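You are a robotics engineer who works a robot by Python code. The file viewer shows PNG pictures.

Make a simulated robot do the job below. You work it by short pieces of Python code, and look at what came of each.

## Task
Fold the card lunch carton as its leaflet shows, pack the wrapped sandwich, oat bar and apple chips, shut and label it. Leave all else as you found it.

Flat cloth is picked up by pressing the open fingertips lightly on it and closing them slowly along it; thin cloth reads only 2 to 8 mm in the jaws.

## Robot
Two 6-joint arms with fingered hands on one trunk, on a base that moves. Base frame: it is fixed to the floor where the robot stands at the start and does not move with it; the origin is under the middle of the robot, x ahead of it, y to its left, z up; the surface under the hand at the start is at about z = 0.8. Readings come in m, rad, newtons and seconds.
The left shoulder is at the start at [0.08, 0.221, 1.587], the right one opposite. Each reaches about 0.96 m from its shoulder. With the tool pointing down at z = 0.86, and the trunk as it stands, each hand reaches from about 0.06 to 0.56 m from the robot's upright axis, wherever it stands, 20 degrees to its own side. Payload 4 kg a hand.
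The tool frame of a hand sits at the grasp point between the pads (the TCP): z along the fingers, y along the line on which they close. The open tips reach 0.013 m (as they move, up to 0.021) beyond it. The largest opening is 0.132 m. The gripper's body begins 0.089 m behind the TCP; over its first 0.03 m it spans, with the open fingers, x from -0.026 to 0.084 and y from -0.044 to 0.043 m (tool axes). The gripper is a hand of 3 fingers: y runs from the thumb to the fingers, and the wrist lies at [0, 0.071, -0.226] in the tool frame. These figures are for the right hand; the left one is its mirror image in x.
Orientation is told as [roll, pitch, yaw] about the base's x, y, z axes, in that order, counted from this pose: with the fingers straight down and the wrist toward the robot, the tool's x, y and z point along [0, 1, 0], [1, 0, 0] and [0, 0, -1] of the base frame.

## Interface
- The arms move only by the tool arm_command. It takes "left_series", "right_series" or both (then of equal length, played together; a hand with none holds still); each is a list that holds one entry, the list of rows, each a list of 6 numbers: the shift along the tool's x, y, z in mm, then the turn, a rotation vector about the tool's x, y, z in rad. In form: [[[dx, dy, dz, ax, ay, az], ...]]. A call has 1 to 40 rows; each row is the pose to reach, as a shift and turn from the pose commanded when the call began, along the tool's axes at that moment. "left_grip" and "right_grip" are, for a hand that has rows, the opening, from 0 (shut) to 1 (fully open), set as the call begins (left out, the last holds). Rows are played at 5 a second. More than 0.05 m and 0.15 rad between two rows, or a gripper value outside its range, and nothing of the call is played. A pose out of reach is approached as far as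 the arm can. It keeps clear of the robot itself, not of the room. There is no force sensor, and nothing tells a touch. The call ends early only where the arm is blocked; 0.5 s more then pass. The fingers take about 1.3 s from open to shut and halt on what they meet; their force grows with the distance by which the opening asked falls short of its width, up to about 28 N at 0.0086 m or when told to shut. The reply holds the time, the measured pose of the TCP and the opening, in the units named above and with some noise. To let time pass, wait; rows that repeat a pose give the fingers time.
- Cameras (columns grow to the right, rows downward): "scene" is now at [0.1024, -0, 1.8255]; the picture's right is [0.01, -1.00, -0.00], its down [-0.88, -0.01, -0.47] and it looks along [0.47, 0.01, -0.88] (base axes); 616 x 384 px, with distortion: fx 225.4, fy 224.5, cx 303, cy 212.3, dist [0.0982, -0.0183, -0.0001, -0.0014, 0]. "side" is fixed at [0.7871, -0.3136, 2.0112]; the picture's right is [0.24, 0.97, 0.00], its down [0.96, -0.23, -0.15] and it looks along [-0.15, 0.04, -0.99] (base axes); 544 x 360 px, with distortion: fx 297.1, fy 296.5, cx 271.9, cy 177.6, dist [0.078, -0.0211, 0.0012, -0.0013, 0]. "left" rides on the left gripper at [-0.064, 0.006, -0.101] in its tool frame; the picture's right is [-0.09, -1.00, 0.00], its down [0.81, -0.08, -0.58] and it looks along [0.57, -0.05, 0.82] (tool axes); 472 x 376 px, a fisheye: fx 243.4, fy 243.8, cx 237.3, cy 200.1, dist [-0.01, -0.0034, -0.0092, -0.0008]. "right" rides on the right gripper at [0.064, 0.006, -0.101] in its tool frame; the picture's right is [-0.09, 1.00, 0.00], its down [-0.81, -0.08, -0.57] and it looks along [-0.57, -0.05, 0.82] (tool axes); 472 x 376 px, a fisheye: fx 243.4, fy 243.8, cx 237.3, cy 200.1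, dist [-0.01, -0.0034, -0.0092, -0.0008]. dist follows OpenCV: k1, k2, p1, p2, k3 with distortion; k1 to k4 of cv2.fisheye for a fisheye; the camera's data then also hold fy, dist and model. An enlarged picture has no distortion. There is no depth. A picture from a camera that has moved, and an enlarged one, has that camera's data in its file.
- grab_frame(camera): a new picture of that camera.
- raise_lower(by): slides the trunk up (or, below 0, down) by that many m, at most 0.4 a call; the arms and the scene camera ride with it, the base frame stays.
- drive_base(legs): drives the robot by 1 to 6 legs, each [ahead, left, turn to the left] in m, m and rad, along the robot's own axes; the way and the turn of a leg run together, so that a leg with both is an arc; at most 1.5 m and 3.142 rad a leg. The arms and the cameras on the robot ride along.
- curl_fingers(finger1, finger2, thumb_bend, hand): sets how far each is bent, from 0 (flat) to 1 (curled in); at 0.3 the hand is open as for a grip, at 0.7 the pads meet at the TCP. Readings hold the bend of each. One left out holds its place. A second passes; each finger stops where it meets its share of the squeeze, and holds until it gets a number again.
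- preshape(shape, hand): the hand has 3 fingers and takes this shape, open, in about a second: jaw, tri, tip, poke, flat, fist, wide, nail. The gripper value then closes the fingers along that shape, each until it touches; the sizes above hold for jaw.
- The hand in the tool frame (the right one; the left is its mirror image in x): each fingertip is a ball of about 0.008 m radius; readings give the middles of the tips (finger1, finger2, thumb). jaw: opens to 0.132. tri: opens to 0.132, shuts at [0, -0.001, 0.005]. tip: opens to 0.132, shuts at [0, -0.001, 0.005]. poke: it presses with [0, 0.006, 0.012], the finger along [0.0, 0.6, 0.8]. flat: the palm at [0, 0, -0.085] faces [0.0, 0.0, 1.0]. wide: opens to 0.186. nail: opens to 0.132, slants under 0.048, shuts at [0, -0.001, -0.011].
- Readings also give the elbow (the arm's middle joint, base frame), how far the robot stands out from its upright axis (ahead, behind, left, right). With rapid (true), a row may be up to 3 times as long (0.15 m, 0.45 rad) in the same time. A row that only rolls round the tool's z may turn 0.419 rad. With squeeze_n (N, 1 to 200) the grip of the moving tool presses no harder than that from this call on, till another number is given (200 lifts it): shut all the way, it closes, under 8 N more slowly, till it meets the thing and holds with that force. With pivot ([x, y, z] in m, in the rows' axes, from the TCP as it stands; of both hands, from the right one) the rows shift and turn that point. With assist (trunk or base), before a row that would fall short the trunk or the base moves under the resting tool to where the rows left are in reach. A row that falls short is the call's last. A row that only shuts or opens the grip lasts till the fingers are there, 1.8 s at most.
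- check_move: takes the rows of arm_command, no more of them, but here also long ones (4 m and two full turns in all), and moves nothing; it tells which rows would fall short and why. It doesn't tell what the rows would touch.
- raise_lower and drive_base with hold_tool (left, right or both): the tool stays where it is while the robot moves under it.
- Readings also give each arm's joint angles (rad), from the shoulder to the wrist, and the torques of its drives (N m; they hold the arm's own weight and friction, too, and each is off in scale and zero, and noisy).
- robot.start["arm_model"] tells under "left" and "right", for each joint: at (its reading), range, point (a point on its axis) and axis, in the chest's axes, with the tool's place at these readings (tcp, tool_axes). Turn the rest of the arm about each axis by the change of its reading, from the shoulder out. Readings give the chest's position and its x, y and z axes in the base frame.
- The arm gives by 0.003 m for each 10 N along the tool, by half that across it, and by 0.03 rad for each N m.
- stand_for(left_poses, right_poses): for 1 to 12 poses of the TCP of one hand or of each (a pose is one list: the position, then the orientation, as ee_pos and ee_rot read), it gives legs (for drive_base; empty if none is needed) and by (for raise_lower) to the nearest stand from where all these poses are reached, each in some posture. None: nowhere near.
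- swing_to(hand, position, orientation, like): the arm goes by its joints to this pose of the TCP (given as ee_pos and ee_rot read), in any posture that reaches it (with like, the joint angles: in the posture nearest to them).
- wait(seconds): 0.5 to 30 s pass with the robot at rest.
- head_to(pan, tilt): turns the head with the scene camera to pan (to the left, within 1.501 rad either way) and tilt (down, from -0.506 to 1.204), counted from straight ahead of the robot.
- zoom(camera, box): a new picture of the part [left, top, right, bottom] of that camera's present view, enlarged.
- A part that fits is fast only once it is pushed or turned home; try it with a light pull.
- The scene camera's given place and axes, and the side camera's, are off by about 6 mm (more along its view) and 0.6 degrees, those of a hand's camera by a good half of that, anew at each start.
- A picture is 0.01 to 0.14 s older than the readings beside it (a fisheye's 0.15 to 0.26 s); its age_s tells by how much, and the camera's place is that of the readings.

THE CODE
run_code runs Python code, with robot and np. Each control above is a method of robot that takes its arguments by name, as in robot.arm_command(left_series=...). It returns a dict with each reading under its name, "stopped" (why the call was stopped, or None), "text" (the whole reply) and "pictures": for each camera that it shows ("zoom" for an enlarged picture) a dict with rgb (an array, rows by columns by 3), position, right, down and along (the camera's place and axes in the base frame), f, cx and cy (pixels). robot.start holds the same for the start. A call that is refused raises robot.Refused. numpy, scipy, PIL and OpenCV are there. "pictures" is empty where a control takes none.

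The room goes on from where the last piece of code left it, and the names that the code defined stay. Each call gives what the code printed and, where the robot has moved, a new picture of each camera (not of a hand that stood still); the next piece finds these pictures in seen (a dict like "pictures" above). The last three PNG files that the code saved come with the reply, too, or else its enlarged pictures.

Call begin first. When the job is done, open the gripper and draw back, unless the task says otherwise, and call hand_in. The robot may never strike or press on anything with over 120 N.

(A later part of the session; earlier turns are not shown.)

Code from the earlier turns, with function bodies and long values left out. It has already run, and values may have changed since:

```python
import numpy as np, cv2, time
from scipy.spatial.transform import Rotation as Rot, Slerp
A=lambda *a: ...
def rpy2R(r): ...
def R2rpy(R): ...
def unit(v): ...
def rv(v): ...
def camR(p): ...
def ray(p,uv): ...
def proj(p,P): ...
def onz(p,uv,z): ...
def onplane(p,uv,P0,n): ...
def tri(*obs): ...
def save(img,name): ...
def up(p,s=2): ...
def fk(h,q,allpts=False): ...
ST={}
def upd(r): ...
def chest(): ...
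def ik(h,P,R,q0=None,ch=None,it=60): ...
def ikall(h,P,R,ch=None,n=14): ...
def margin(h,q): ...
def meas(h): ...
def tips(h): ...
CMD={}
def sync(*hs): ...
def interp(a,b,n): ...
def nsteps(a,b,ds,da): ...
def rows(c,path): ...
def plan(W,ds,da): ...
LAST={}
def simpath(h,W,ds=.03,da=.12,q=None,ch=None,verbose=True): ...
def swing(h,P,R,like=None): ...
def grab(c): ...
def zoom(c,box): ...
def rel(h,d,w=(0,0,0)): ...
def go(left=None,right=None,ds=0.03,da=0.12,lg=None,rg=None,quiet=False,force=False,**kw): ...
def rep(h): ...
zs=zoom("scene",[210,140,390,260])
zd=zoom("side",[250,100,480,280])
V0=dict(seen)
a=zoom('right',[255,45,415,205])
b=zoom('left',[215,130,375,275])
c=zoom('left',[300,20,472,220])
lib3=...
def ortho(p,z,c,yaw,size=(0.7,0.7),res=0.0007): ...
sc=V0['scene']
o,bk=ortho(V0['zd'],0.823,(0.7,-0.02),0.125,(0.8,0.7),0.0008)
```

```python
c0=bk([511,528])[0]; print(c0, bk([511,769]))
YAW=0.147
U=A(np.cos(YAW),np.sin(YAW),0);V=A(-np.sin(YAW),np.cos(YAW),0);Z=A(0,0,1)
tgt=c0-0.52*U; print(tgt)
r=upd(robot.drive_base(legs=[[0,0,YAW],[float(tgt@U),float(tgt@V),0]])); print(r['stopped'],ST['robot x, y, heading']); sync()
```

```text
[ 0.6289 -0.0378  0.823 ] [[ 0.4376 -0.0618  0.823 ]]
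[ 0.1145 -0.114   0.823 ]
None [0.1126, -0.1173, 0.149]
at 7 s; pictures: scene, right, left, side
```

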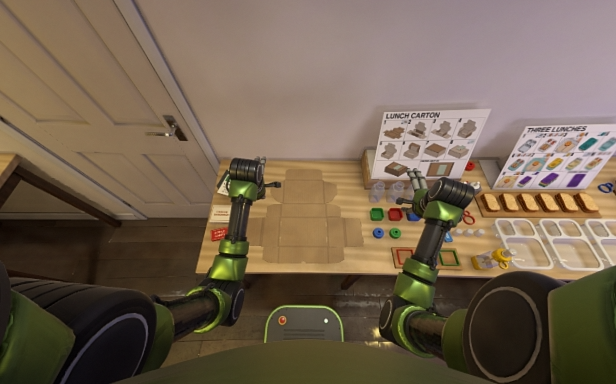

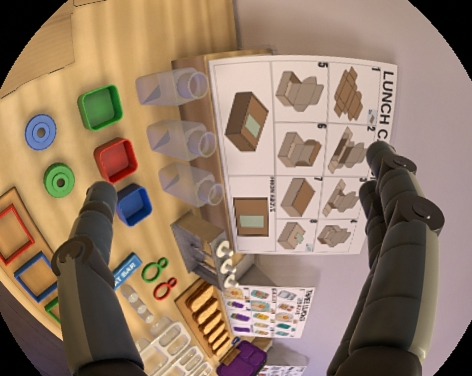

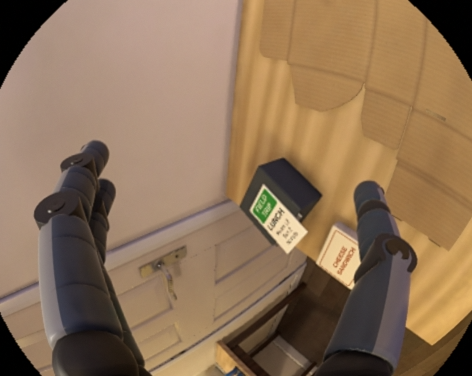

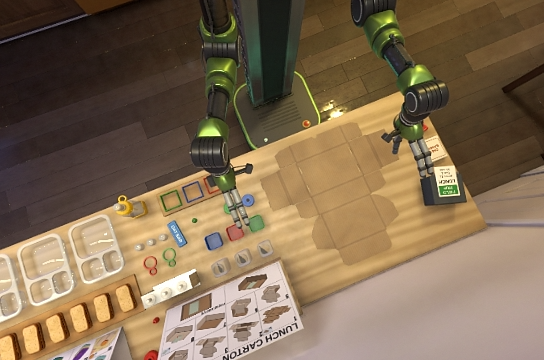

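```python
lib4=r'''
YAW=0.147
RW=rv([0,0,YAW]); OW=A(0.6289,-0.0378,0.82)
def toW(P): return (A(P)-OW)@RW
def toB(P): return RW@A(P)+OW
def meas(h): return toW(ST[h+'_ee_pos']),RW.T@rpy2R(ST[h+'_ee_rot'])
def chest(): return toW(ST['chest position']),RW.T@A(ST['chest axes']).T
def Wp(p):
    if p.get('W'): return p
    q=dict(p); q['position']=toW(p['position']); q['W']=True
    for k in('right','down','along'): q[k]=RW.T@A(p[k])
    return q
def swing(h,P,R,like=None):
    a=dict(hand=h,position=toB(P).tolist(),orientation=R2rpy(RW@R).tolist())
    if like is not None: a['like']=A(like).tolist()
    r=upd(robot.swing_to(**a)); LAST['r']=r
    if r['stopped']: print('STOPPED',r['stopped']); sync(h); raise RuntimeError('swing stopped')
    else: CMD[h]=(A(P),R)
    rep(h); print('  q',A(ST[h+'_joint angles']))
def grab(c): return Wp(robot.grab_frame(camera=c)['pictures'][c])
def zoom(c,box): return Wp(robot.zoom(camera=c,box=[float(b) for b in box])['pictures']['zoom'])
def rep(h):
    P,R=meas(h); print(h,'pos',P,'rpy',np.degrees(R2rpy(R)).round(1),'err mm',(1000*(P-CMD[h][0])).round(1),'ang',Rot.from_matrix(R@CMD[h][1].T).as_rotvec().round(3),'w',ST[h+'_grip_width'])
def Rd(r,p,y): return rpy2R(np.radians([r,p,y]))
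def Rzy(z,y):
    z=unit(z); y=A(y); y=unit(y-(y@z)*z); return np.array([np.cross(y,z),y,z]).T
X,Y,Z=np.eye(3)
def trunk(by,**k):
    r=upd(robot.raise_lower(by=by,**k)); 
    if r['stopped']: print('STOPPED',r['stopped'])
    sync(); print('chest',chest()[0])
'''
open('lib4.py','w').write(lib4); exec(lib4); sync(); rep('left'); rep('right'); print(chest())
a=zoom('right',[215,45,400,260]); LEAF=a
b=zoom('right',[225,180,295,255]); LEAF2=b
save(np.rot90(up(a),1),'a.png'); save(np.rot90(up(b),1),'b.png')
```

```text
left pos [0.0936 0.1743 0.2809] rpy [  0.2 -48.7  -0. ] err mm [0. 0. 0.] ang [0. 0. 0.] w 0.1317
right pos [ 0.0347 -0.3686  0.2925] rpy [  0.1 -52.2  -0. ] err mm [0. 0. 0.] ang [0. 0. 0.] w 0.1319
(array([-0.5191,  0.0005,  0.7669]), array([[ 1.    , -0.0022,  0.0012],
       [ 0.0022,  1.    ,  0.0004],
       [-0.0011, -0.0004,  1.    ]]))
at 7 s; pictures: a.png, b.png
```

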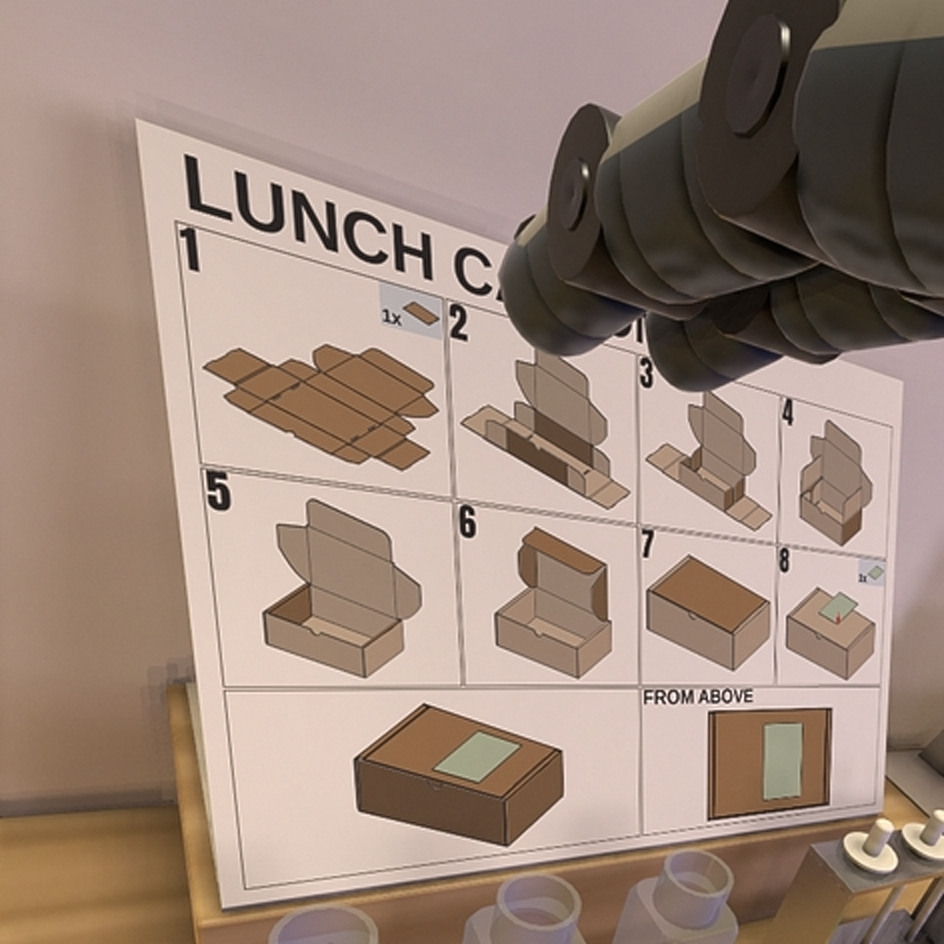

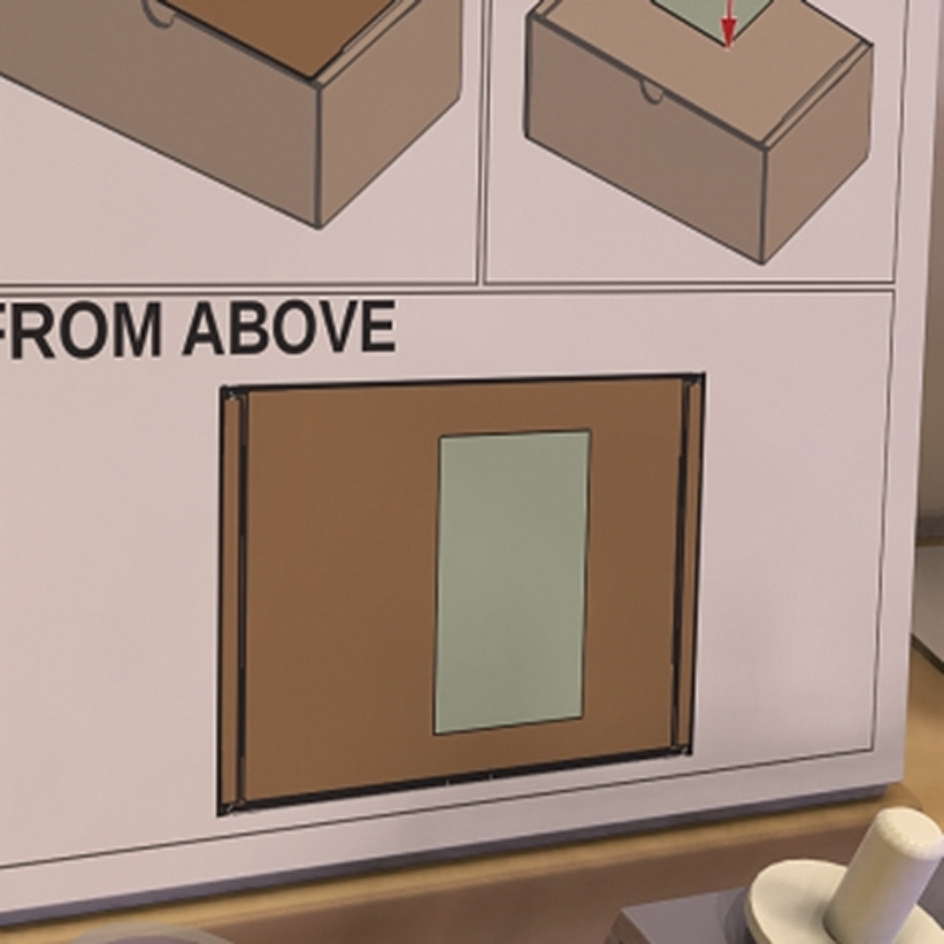

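```python
Hm=cv2.getPerspectiveTransform(np.float32([(220,386),(705,373),(691,753),(218,815)]),np.float32([(0,1),(1,1),(1,0),(0,0)]))
print(cv2.perspectiveTransform(np.float32([[(441,436),(591,430),(582,716),(434,735)]]),Hm))
trunk(-0.06)
CAL={'left':[],'right':[]}
def shot(h):
    robot.wait(seconds=0.5)
    p=zoom(h,[120,20,355,255]); p['pose']=meas(h); CAL[h].append(p); return p
poses=[(A(0.0,0.15,0.16),Rd(0,-40,20)),(A(0.0,0.10,0.16),Rd(0,-15,55)),(A(0.0,0.10,0.15),Rd(0,0,90)),(A(0.08,0.0,0.15),Rd(0,0,90)),(A(0.0,-0.03,0.13),Rd(0,10,120))]
for p in poses:
    go(left=p,ds=.045,da=.14); shot('left')
print(ST['left_joint angles'])
```

```text
[[[0.427  0.8656]
  [0.7451 0.8652]
  [0.7438 0.1346]
  [0.4245 0.1305]]]
chest [-0.5187 -0.0008  0.7085]
left pos [0.0008 0.1491 0.1603] rpy [  0.4 -39.9  19.7] err mm [ 0.8 -0.9  0.3] ang [ 0.005  0.003 -0.001] w 0.1317
left pos [-0.0006  0.101   0.1594] rpy [  0.2 -14.8  54.8] err mm [-0.6  1.  -0.6] ang [-0.     0.005 -0.003] w 0.1317
left pos [0.0001 0.0995 0.149 ] rpy [ 0.1 -0.  90. ] err mm [ 0.1 -0.5 -1. ] ang [-0.     0.001  0.   ] w 0.1317
left pos [0.0805 0.0029 0.1499] rpy [ 0.1 -0.1 90. ] err mm [ 0.5  2.9 -0.1] ang [ 0.002  0.001 -0.001] w 0.1317
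left pos [-0.0003 -0.0296  0.1311] rpy [ -0.3  10.  120. ] err mm [-0.3  0.4  1.1] ang [ 0.002 -0.004  0.001] w 0.1317
[-0.387, 0.091, 0.0, 1.599, 0.583, -1.014, 2.342]
at 19 s; pictures: scene, right, left, side, 037_zoom.png, 040_zoom.png, 043_zoom.png
```

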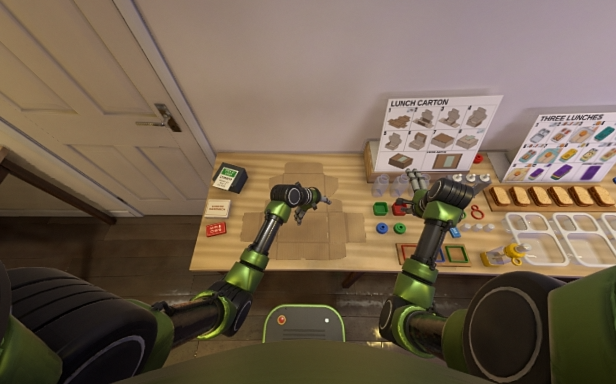

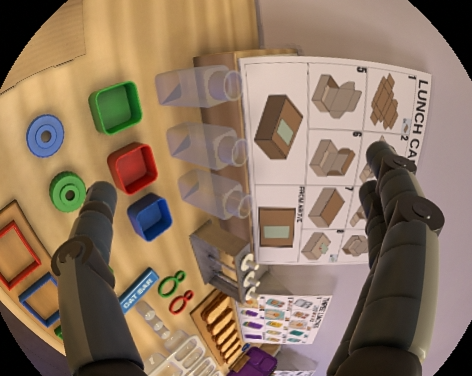

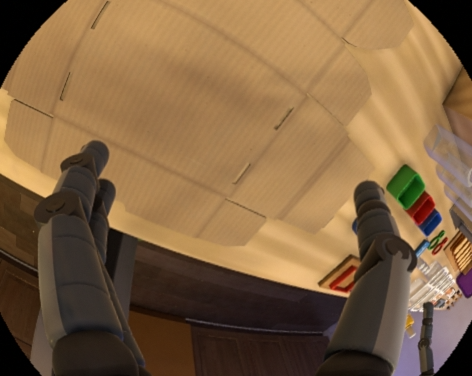

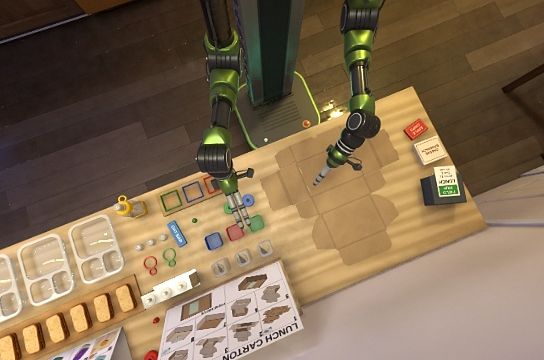

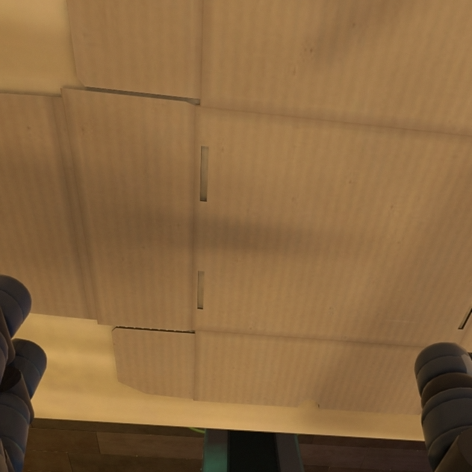

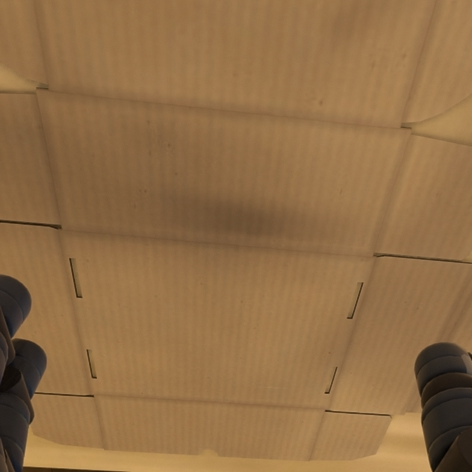

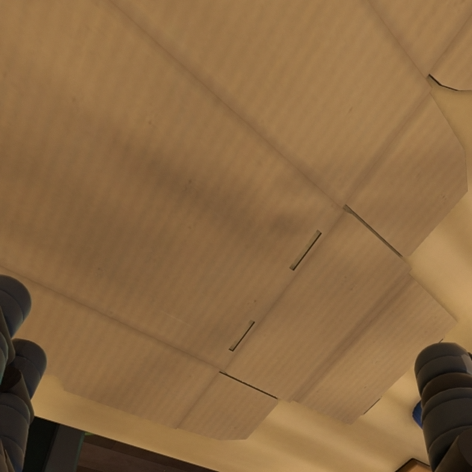

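```python
go(left=(A(0.0,0.2,0.16),Rd(0,0,90)),ds=.045,da=.14); shot('left')
poses=[(A(0.0,-0.15,0.16),Rd(0,-40,-20)),(A(0.0,-0.10,0.16),Rd(0,-15,-55)),(A(0.0,-0.10,0.15),Rd(0,0,-90)),(A(0.08,0.0,0.15),Rd(0,0,-90)),(A(0.0,0.0,0.13),Rd(0,10,-120)),(A(0.0,-0.15,0.16),Rd(0,0,-90))]
for p in poses:
    go(right=p,ds=.045,da=.14); shot('right')
for h in CAL:
    ims=[ortho(p,0.002,(0.0,0),0,(0.4,0.3),0.0008)[0] for p in CAL[h]]
    save(np.vstack([np.hstack(ims[:3]),np.hstack(ims[3:6])]),h+'.png')
```

```text
left pos [-0.0002  0.2024  0.1603] rpy [-0.1  0.1 89.7] err mm [-0.2  2.4  0.3] ang [-0.002 -0.001 -0.005] w 0.1317
right pos [-0.0043 -0.1516  0.1583] rpy [ -0.3 -39.9 -20. ] err mm [-4.3 -1.6 -1.7] ang [-0.004  0.003 -0.004] w 0.1319
right pos [-0.0016 -0.1011  0.1591] rpy [ -0.1 -15.  -54.8] err mm [-1.6 -1.1 -0.9] ang [-0.     0.002  0.003] w 0.1319
right pos [-0.0005 -0.1007  0.1487] rpy [ -0.1  -0.2 -90.1] err mm [-0.5 -0.7 -1.3] ang [-0.003  0.001 -0.002] w 0.1319
right pos [ 0.0801 -0.0017  0.1517] rpy [  0.   -0.2 -90. ] err mm [ 0.1 -1.7  1.7] ang [-0.003 -0.     0.001] w 0.1319
right pos [-0.0017  0.0006  0.1293] rpy [   0.1    9.8 -120.2] err mm [-1.7  0.6 -0.7] ang [-0.004  0.    -0.004] w 0.1319
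right pos [-0.0004 -0.1506  0.1584] rpy [  0.1   0.1 -90.2] err mm [-0.4 -0.6 -1.6] ang [ 0.002 -0.002 -0.004] w 0.1319
at 33 s; pictures: scene, right, left, side, left.png, right.png
```

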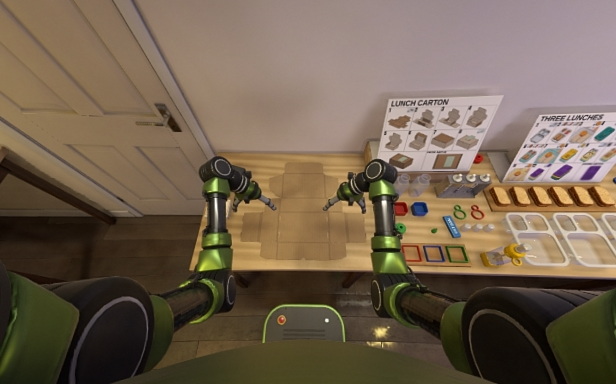

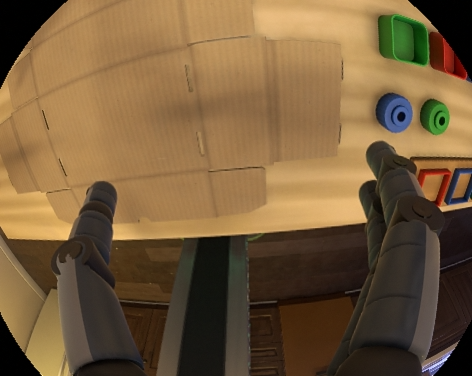

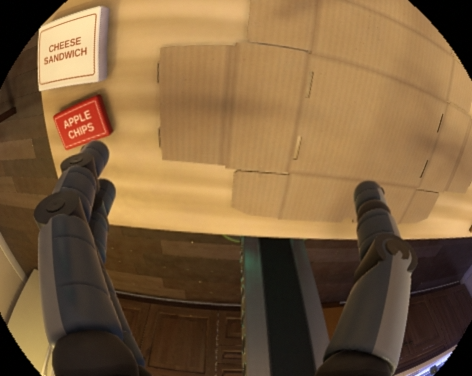

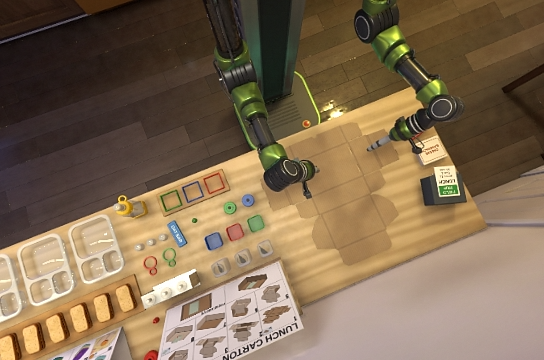

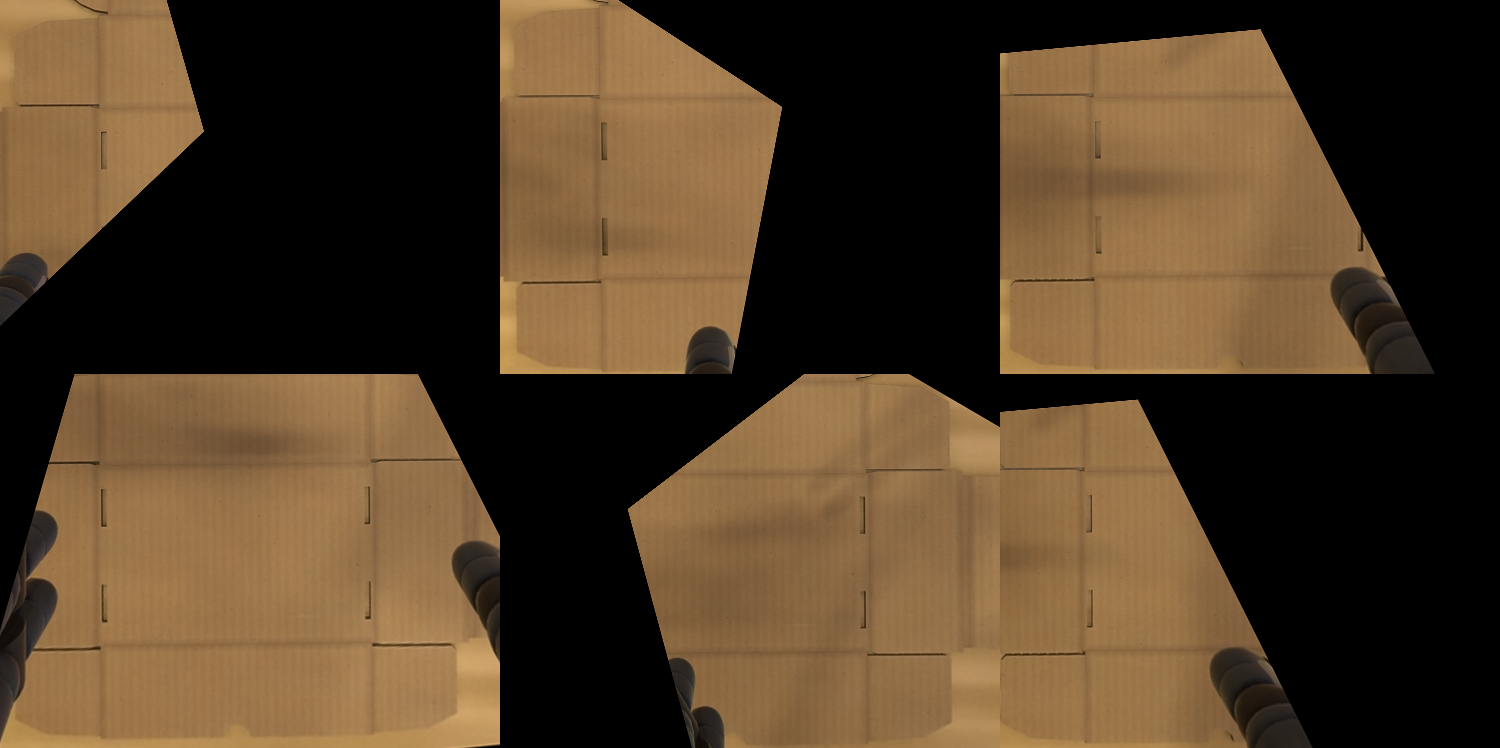

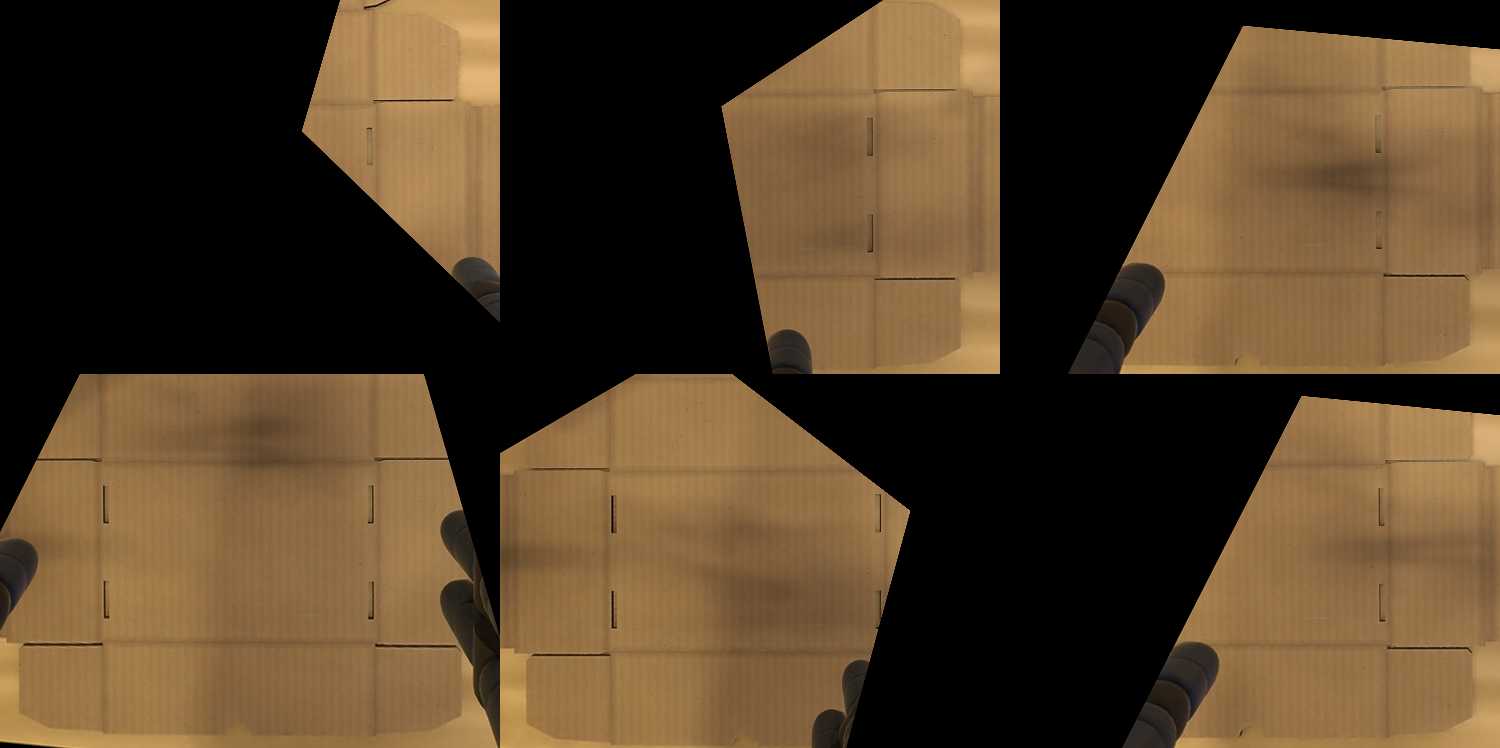

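```python
obs={'left':[{'LB':(104,150)},{'LB':(104,141),'LF':(105,236.5)},{'LB':(98,139.5),'LF':(98.5,235)},{'LB':(104,134),'LF':(104.5,229),'RB':(367.5,131),'RF':(368,226)},{'RB':(363,141),'RF':(363,235.5)},{'LB':(89.5,139.5),'LF':(90,234.5)}],
'right':[{'RB':(370,146)},{'RB':(370,136.5),'RF':(370.5,233)},{'RB':(378.5,133.5),'RF':(379,230)},{'LB':(106,130),'LF':(106.5,225.5),'RB':(371,130),'RF':(371,225.5)},{'LB':(114,140),'LF':(114.5,235.5),'RB':(378.5,139)},{'RB':(381.5,133),'RF':(382,228.5)}]}
from scipy.optimize import least_squares
OB=[]
for h in obs:
    for p,o in zip(CAL[h],obs[h]):
        _,b_=ortho(p,0.002,(0.0,0),0,(0.4,0.3),0.0008)
        for k,uv in o.items(): OB.append((h,p,k,proj(p,b_(uv))[0]))
def corr(p,e):
    q=dict(p); M=camR(p); q['position']=A(p['position'])+M@e[:3]; M2=M@rv(e[3:6])
    q['right'],q['down'],q['along']=M2.T; return q
names=['LB','LF','RB','RF']
def res(x,zfix=None):
    E={'left':x[:6],'right':x[6:12]}; z=x[12]; P={k:A(x[13+2*i],x[14+2*i],z) for i,k in enumerate(names)}
    r=[]
    for h,p,k,uv in OB: r+=list((onz(corr(p,E[h]),uv,z)[0]-P[k])[:2]/0.0008)
    for h in E: r+=list(E[h][:3]/0.003)+list(E[h][3:]/0.006)
    if zfix is not None: r.append((z-zfix)/0.0003)
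    return np.array(r)
s=least_squares(res,np.zeros(21),x_scale=0.001); print(s.x[:6],s.x[6:12],'z',s.x[12]); print(s.x[13:].reshape(4,2), np.abs(s.fun[:-12]).max(), s.fun[:-12].std())
print(np.sqrt(np.diag(np.linalg.inv(s.jac.T@s.jac))))
```

```text
[ 0.0008  0.0006  0.003  -0.0015  0.0023 -0.0002] [-0.0006  0.0008  0.0054 -0.0039  0.004  -0.0062] z -0.01572580827798744
[[ 0.0337  0.122 ]
 [-0.0472  0.1212]
 [ 0.0363 -0.1019]
 [-0.0448 -0.1024]] 1.4510210164030146 0.6238333985675111
[0.0014 0.0017 0.0011 0.0048 0.004  0.0028 0.0013 0.0017 0.0011 0.0046 0.0039 0.0029 0.0014 0.0009 0.0006 0.0009 0.0007 0.0008 0.0005 0.0009 0.0007]
at 33 s; pictures: none, as the robot has not moved
```

```python
CE={'left':s.x[:6].copy(),'right':s.x[6:12].copy(),'scene':np.zeros(6),'side':np.zeros(6)}
def grab(c): return corr(Wp(robot.grab_frame(camera=c)['pictures'][c]),CE[c])
def zoom(c,box): return Wp(robot.zoom(camera=c,box=[float(b) for b in box])['pictures']['zoom'])
r=upd(robot.preshape(shape='nail',hand='right'))
print(ST['right_fingertips'],ST['right_bend'],ST['right_grip_width'])
for g in(0.4,0.3,0.2,0.1):
    go(right=CMD['right'],rg=g,quiet=True); upd(robot.wait(seconds=.5)); print(g,ST['right_fingertips'],ST['right_bend'],ST['right_grip_width'])
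go(left=(A(0.0,0.12,0.10),Rd(0,0,90)),lg=0.0)
print(ST['left_fingertips'])
a=zoom('right',[170,120,310,260]); 
b=zoom('scene',[320,170,390,220])
```

```text
[[0.0121, 0.0738, 0.006], [-0.0118, 0.0741, 0.0053], [0.0001, -0.0756, 0.0039]] [0.3, 0.3, 0.3] 0.1319
0.4 [[0.0121, 0.0342, -0.0071], [-0.0122, 0.034, -0.0066], [0.0002, -0.0365, -0.0085]] [0.57, 0.57, 0.48] 0.053
0.3 [[0.0118, 0.0269, -0.0114], [-0.0117, 0.0273, -0.0108], [0.0007, -0.0288, -0.0121]] [0.62, 0.62, 0.48] 0.0389
0.2 [[0.0117, 0.0204, -0.0109], [-0.0118, 0.0208, -0.0111], [0.0003, -0.0227, -0.0117]] [0.68, 0.68, 0.48] 0.0264
0.1 [[0.012, 0.0144, -0.0109], [-0.0117, 0.0137, -0.0105], [0.0005, -0.0167, -0.0118]] [0.72, 0.72, 0.52] 0.0133
left pos [-0.0019  0.1213  0.1015] rpy [ 0.  -0.2 89.8] err mm [-1.9  1.3  1.5] ang [ 0.003 -0.    -0.003] w 0.1015
[[-0.0119, 0.0576, 0.0062], [0.0117, 0.0587, 0.0063], [-0.0003, -0.0593, 0.0034]]
at 44 s; pictures: scene, right, left, side, 077_zoom.png, 078_zoom.png
```

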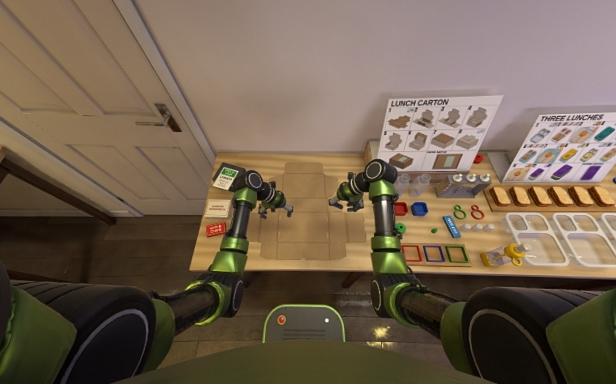

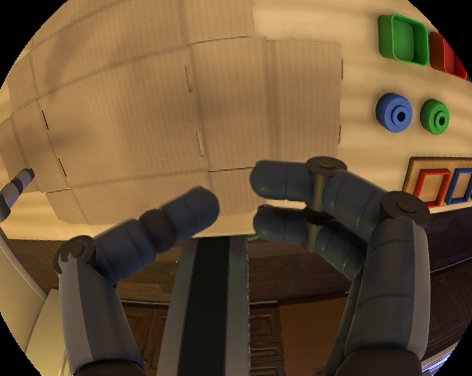

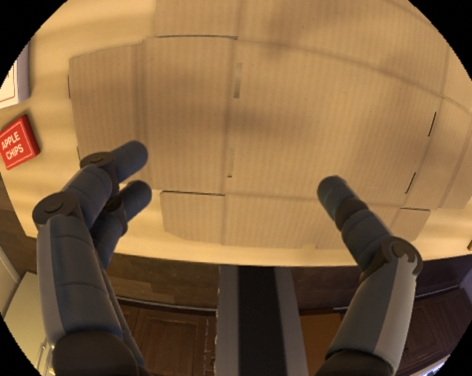

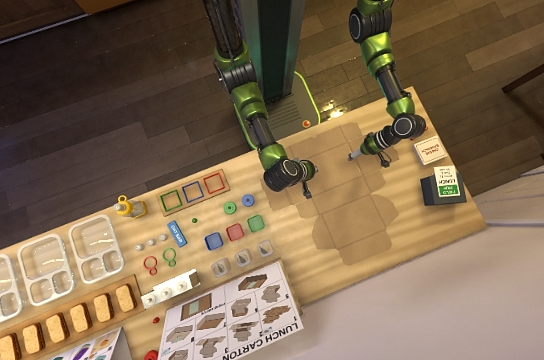

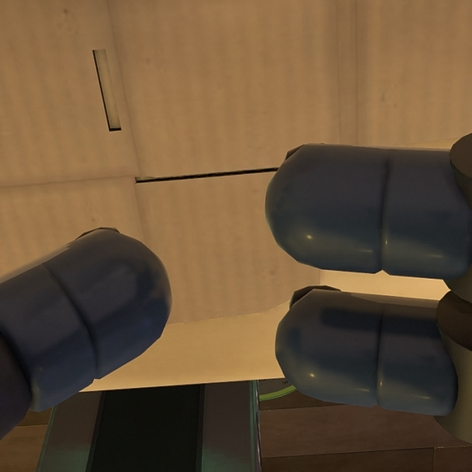

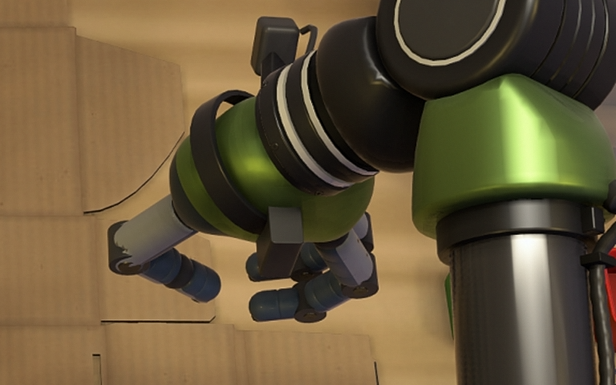

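```python
def st(t=0.5): return upd(robot.wait(seconds=t))
def avgpos(h,n=3):
    Ps=[]
    for i in range(n): st(0.5); Ps.append(meas(h)[0])
    return np.mean(Ps,0)
go(left=(A(0.0,0.05,0.025),Rd(0,0,90)),lg=0.25); st(1.0); rep('left')
for z in (0.02,0.014,0.010,0.006,0.003,0.0,-0.002,-0.004,-0.006):
    go(left=(A(0.0,0.05,z),Rd(0,0,90)),quiet=True); st(.5)
    e=meas('left')[0]-CMD['left'][0]; print(z,(e*1000).round(1),tips('left')[:,2],ST['left_joint torques'],ST['left_bend'])
    if e[2]>0.003: break
```

```text
left pos [-0.0008  0.0522  0.0248] rpy [-0.  -0.1 89.8] err mm [-0.8  2.2 -0.2] ang [ 0.001 -0.    -0.003] w 0.0311
left pos [-0.0005  0.0522  0.0248] rpy [-0.  -0.1 89.8] err mm [-0.5  2.2 -0.2] ang [ 0.001 -0.    -0.003] w 0.0311
0.02 [-1.1  0.1 -0.6] [0.0131 0.0136 0.0143] [-0.04, 12.03, 2.09, 7.38, 0.26, -0.22, 0.02] [0.6, 0.6, 0.6]
0.014 [-1.   0.1 -1.6] [0.0062 0.0066 0.0072] [-0.4, 12.37, 2.57, 7.23, 0.34, -0.13, 0.02] [0.6, 0.6, 0.6]
0.01 [ 1.1  1.6 -1. ] [0.0027 0.0032 0.0039] [-0.05, 12.36, 1.5, 6.99, 0.3, -0.22, -0.04] [0.6, 0.6, 0.6]
0.006 [-0.1  2.9 -1.9] [-0.0021 -0.0017 -0.0011] [0.1, 11.77, 2.45, 6.59, 0.26, -0.22, -0.04] [0.6, 0.6, 0.6]
0.003 [-1.9  1.3 -0.4] [-0.0036 -0.0032 -0.0026] [0.09, 12.87, 2.16, 7.5, 0.27, -0.24, 0.05] [0.6, 0.6, 0.6]
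0.0 [-1.7  2.7 -1.9] [-0.0081 -0.0076 -0.0071] [-0.17, 12.26, 1.71, 6.85, 0.25, -0.24, -0.01] [0.6, 0.6, 0.6]
-0.002 [ 1.8  0.7 -0.9] [-0.0081 -0.0087 -0.0063] [-1.0, 12.08, 1.8, 6.34, 0.03, 0.14, -0.14] [0.6, 0.6, 0.6]
-0.004 [1.9 0.4 0.7] [-0.0083 -0.008  -0.0068] [-0.25, 10.8, 2.15, 5.02, 0.13, 0.21, -0.26] [0.6, 0.6, 0.6]
-0.006 [ 0.2 -0.4  2.6] [-0.0084 -0.0081 -0.0068] [0.56, 9.6, 1.9, 4.23, -0.26, 0.22, -0.27] [0.6, 0.6, 0.6]
at 58 s; pictures: scene, left, side
```

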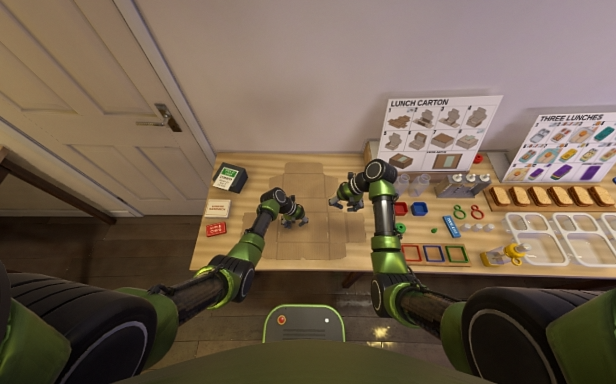

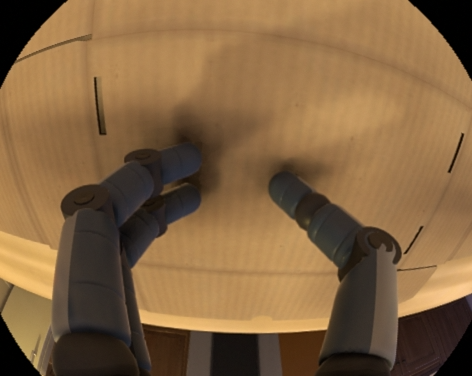

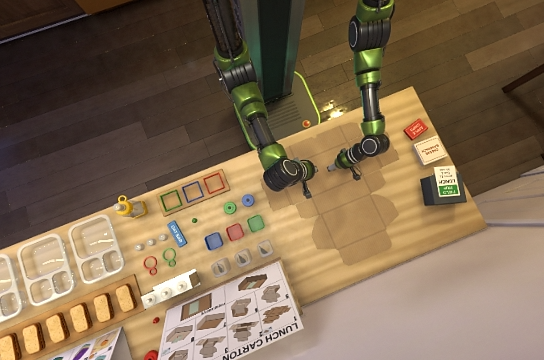

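```python
go(left=(A(0.0,0.05,0.03),Rd(0,0,90)),quiet=True)
go(left=(A(0.06,0.14,0.2),Rd(0,0,90)),right=(A(0.06,-0.14,0.2),Rd(0,0,-90)),lg=1,quiet=True); st(1.5)
OW=toB(A(-0.0055,0.0097,-0.018)); YAW=0.158; RW=rv([0,0,YAW]); sync(); print(OW)
def zoom(c,box):
    p=Wp(robot.zoom(camera=c,box=[float(b) for b in box])['pictures']['zoom'])
    return corr(p,CE[c])
def grid(img,back,size,res,step=0.05):
    img=img.copy(); H,W=img.shape[:2]; c=back([W/2,H/2])[0]
    for x in np.arange(-0.6,0.6,step):
        i=int(round(H/2-(x-c[0])/res))
        if 0<=i<H: img[i,::4]=(0,0,255); cv2.putText(img,'%.0f'%(x*1000),(2,i-2),0,0.4,(0,0,0),1)
    for y in np.arange(-0.9,0.9,step):
        j=int(round(W/2-(y-c[1])/res))
        if 0<=j<W: img[::4,j]=(0,0,255); cv2.putText(img,'%.0f'%(y*1000),(j+2,12),0,0.4,(0,0,0),1)
    return img
def og(p,z,c,size,res,step=0.05):
    o,b=ortho(p,z,c,0,size,res); return grid(o,b,size,res,step)
pl=zoom('left',[70,0,400,250]); pr=zoom('right',[70,0,400,250])
save(og(pl,0.002,(0,0.15),(0.4,0.45),0.0005),'a.png'); save(og(pr,0.002,(0,-0.15),(0.4,0.45),0.0005),'b.png')
```

```text
[ 0.622 -0.029  0.802]
at 63 s; pictures: scene, right, left, side, a.png, b.png
```

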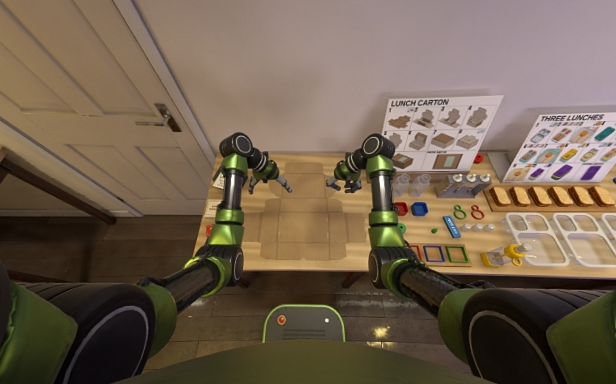

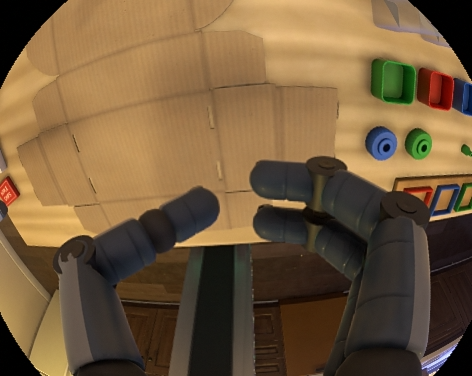

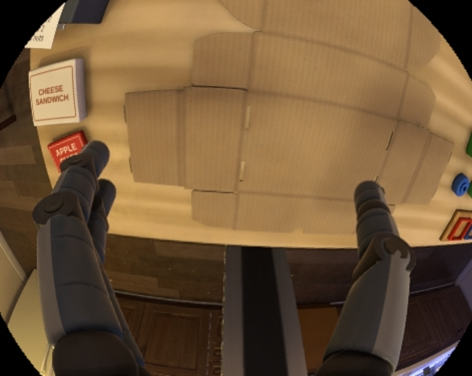

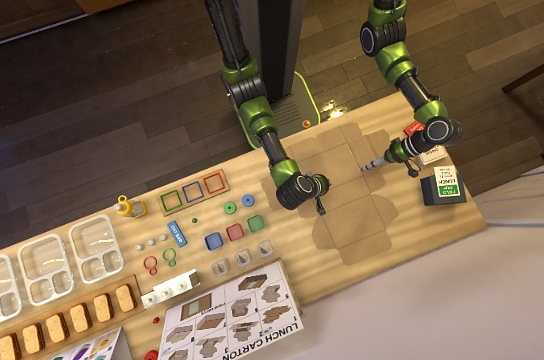

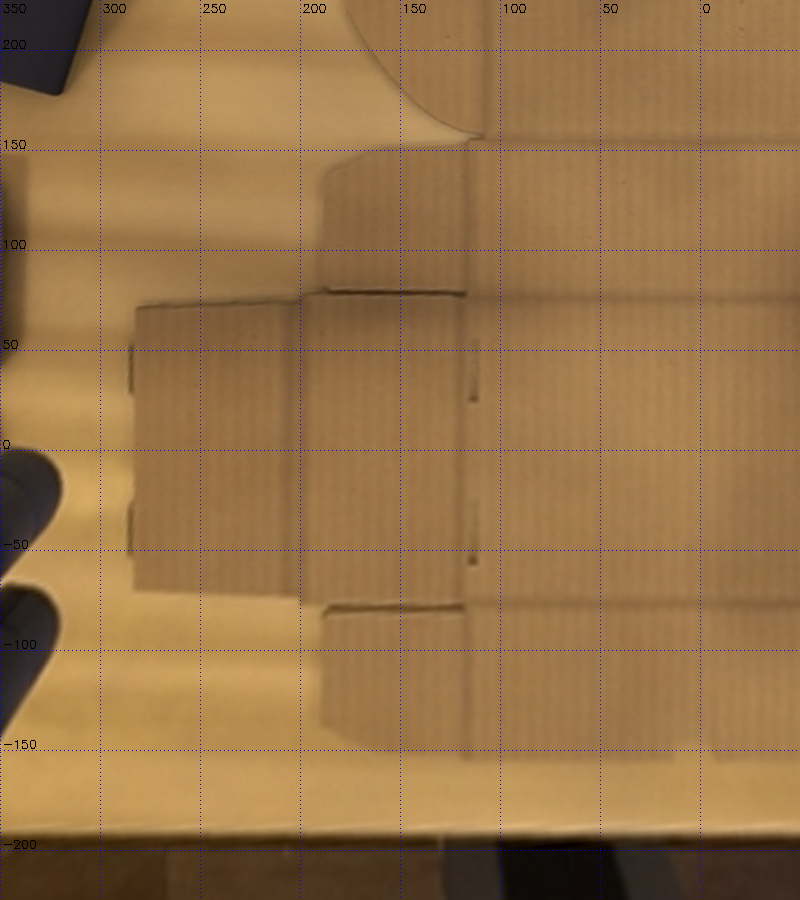

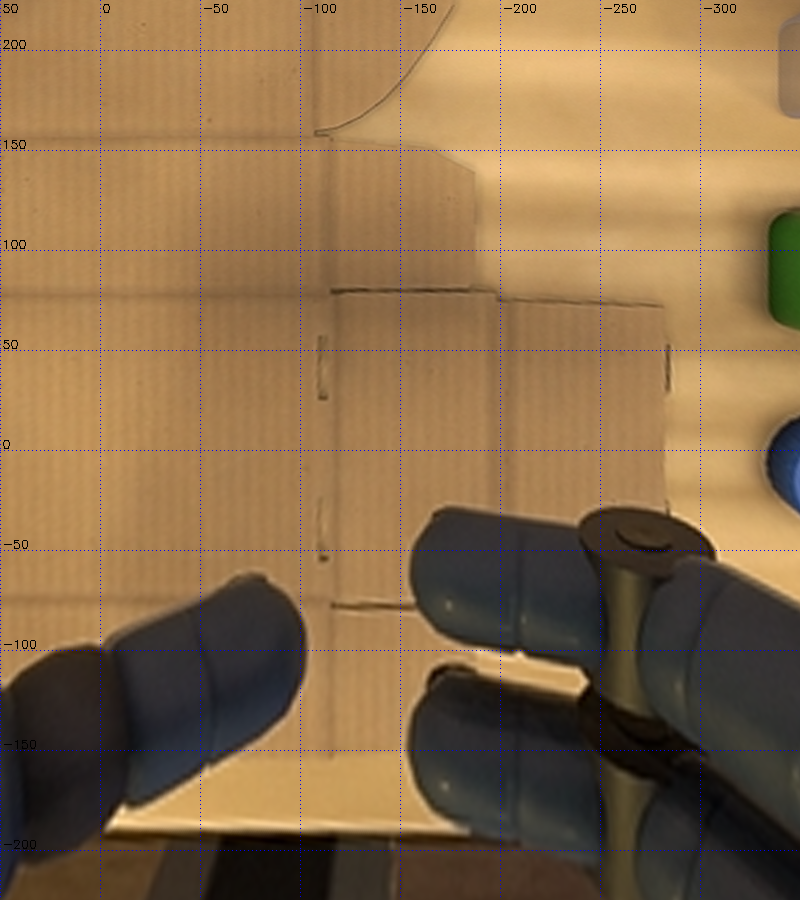

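```python
c,C=chest(); print(c)
for dz in(0,0.055):
  for P in[(-0.143,-0.045,0.003),(-0.12,-0.045,0.06),(-0.143,-0.045,0.1)]:
    for yaw in(0,-15,-30):
        s_=ikall('right',P,Rd(0,-4,yaw),ch=(c+A(0,0,dz),C),n=6); print(dz,P,yaw,[q.round(2).tolist() for q in s_])
```

```text
[-0.5122 -0.0031  0.727 ]
0 (-0.143, -0.045, 0.003) 0 [[-0.48, 0.09, 0.0, 1.22, 0.28, -1.87, 0.48]]
0 (-0.143, -0.045, 0.003) -15 [[-0.45, 0.07, 0.0, 1.25, 0.4, -1.8, 0.7], [-0.45, 0.07, 0.0, 1.25, -2.74, 1.8, -2.44]]
0 (-0.143, -0.045, 0.003) -30 [[-0.42, 0.04, 0.0, 1.28, 0.5, -1.71, 0.91], [-0.42, 0.04, 0.0, 1.28, -2.64, 1.71, -2.23]]
0 (-0.12, -0.045, 0.06) 0 []
0 (-0.12, -0.045, 0.06) -15 [[-0.43, 0.08, 0.0, 1.4, 0.41, -1.97, 0.75], [-0.43, 0.08, 0.0, 1.4, -2.73, 1.97, -2.4]]
0 (-0.12, -0.045, 0.06) -30 [[-0.4, 0.05, 0.0, 1.44, 0.51, -1.87, 0.97], [-0.4, 0.05, 0.0, 1.44, -2.63, 1.87, -2.17]]
0 (-0.143, -0.045, 0.1) 0 []
0 (-0.143, -0.045, 0.1) -15 []
0 (-0.143, -0.045, 0.1) -30 [[-0.42, -0.02, 0.0, 1.64, 0.54, -1.97, 1.06], [-0.42, -0.02, 0.0, 1.63, -2.6, 1.97, -2.08]]
0.055 (-0.143, -0.045, 0.003) 0 [[-0.48, 0.18, 0.0, 0.93, 0.27, -1.68, 0.42]]
0.055 (-0.143, -0.045, 0.003) -15 [[-0.45, 0.15, 0.0, 0.96, 0.39, -1.62, 0.62], [-0.45, 0.15, 0.0, 0.96, -2.75, 1.62, -2.52]]
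0.055 (-0.143, -0.045, 0.003) -30 [[-0.43, 0.12, 0.0, 1.01, 0.5, -1.54, 0.82], [-0.42, 0.12, 0.0, 1.01, -2.65, 1.54, -2.32]]
0.055 (-0.12, -0.045, 0.06) 0 [[-0.46, 0.15, 0.0, 1.15, 0.27, -1.87, 0.45]]
0.055 (-0.12, -0.045, 0.06) -15 [[-0.43, 0.13, 0.0, 1.18, 0.39, -1.81, 0.67], [-0.43, 0.13, 0.0, 1.18, -2.75, 1.81, -2.47]]
0.055 (-0.12, -0.045, 0.06) -30 [[-0.4, 0.1, 0.0, 1.22, 0.49, -1.71, 0.89], [-0.4, 0.1, 0.0, 1.22, -2.65, 1.71, -2.25]]
0.055 (-0.143, -0.045, 0.1) 0 [[-0.48, 0.06, 0.0, 1.39, 0.3, -2.0, 0.52]]
0.055 (-0.143, -0.045, 0.1) -15 [[-0.45, 0.03, 0.0, 1.42, 0.42, -1.93, 0.75], [-0.45, 0.03, 0.0, 1.42, -2.72, 1.93, -2.39]]
0.055 (-0.143, -0.045, 0.1) -30 [[-0.42, 0.0, 0.0, 1.45, 0.51, -1.82, 0.98], [-0.42, 0.01, 0.0, 1.45, -2.63, 1.82, -2.17]]
at 63 s; pictures: none, as the robot has not moved
```

```python
def at(P,R,pt): return (A(P)-R@A(pt),R)
trunk(0.055)
go(left=[(A(-0.02,0.075,0.10),Rd(0,0,90)),(A(-0.02,0.075,0.03),Rd(0,0,90))],lg=0.25,right=[(A(-0.06,-0.10,0.14),Rd(0,0,-60)),(A(-0.145,-0.05,0.05),Rd(0,-4,-10))],rg=0.3)
st(.5)
go(left=(A(-0.02,0.075,0.012),Rd(0,0,90)),ds=0.006)
TH=A(0,-0.0288,-0.0121)
RN=Rd(0,-4,-10)
for z in(0.022,0.016,0.013,0.011,0.009,0.007):
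    go(right=at((-0.172,-0.045,z),RN,TH),quiet=True); st(.5)
    e=meas('right')[0]-CMD['right'][0]; print(z,(e*1000).round(1),tips('right')[:,2],tips('right')[2],ST['right_joint torques'])
    if e[2]>0.002 and z<0.013: break
a=zoom('right',[130,130,330,260])
```

```text
chest [-0.5126 -0.004   0.7788]
left pos [-0.0197  0.0746  0.0315] rpy [-0.1 -0.2 90.2] err mm [ 0.3 -0.4  1.5] ang [ 0.004 -0.002  0.004] w 0.0341
right pos [-0.1448 -0.0511  0.0525] rpy [ 0.2 -3.8 -9.6] err mm [ 0.2 -1.1  2.5] ang [0.003 0.002 0.007] w 0.0396
left pos [-0.0176  0.0744  0.0156] rpy [-0.2 -0.1 90.2] err mm [ 2.4 -0.6  3.6] ang [ 0.002 -0.003  0.004] w 0.0346
0.022 [-0.1 -0.7  2.3] [0.0273 0.027  0.0238] [-0.1723 -0.0456  0.0238] [0.55, 10.34, 0.94, 6.26, 0.38, -0.39, -0.06]
0.016 [ 1.4 -0.6  1.8] [0.0208 0.0205 0.0173] [-0.1707 -0.0455  0.0173] [0.55, 10.62, 1.06, 6.02, 0.37, -0.36, -0.08]
0.013 [-1.  -0.6  1.8] [0.0178 0.0175 0.0143] [-0.1732 -0.0455  0.0143] [0.46, 10.93, 1.09, 5.71, 0.38, -0.35, -0.1]
0.011 [-0.4 -0.8  1.4] [0.0154 0.0151 0.0119] [-0.1725 -0.0456  0.0119] [0.38, 10.42, 1.1, 5.72, 0.38, -0.35, -0.08]
0.009 [-0.   0.1  2.2] [0.0141 0.0139 0.0107] [-0.1721 -0.0447  0.0107] [0.62, 10.49, 0.83, 5.9, 0.39, -0.37, -0.09]
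at 76 s; pictures: scene, right, left, side, 121_zoom.png
```

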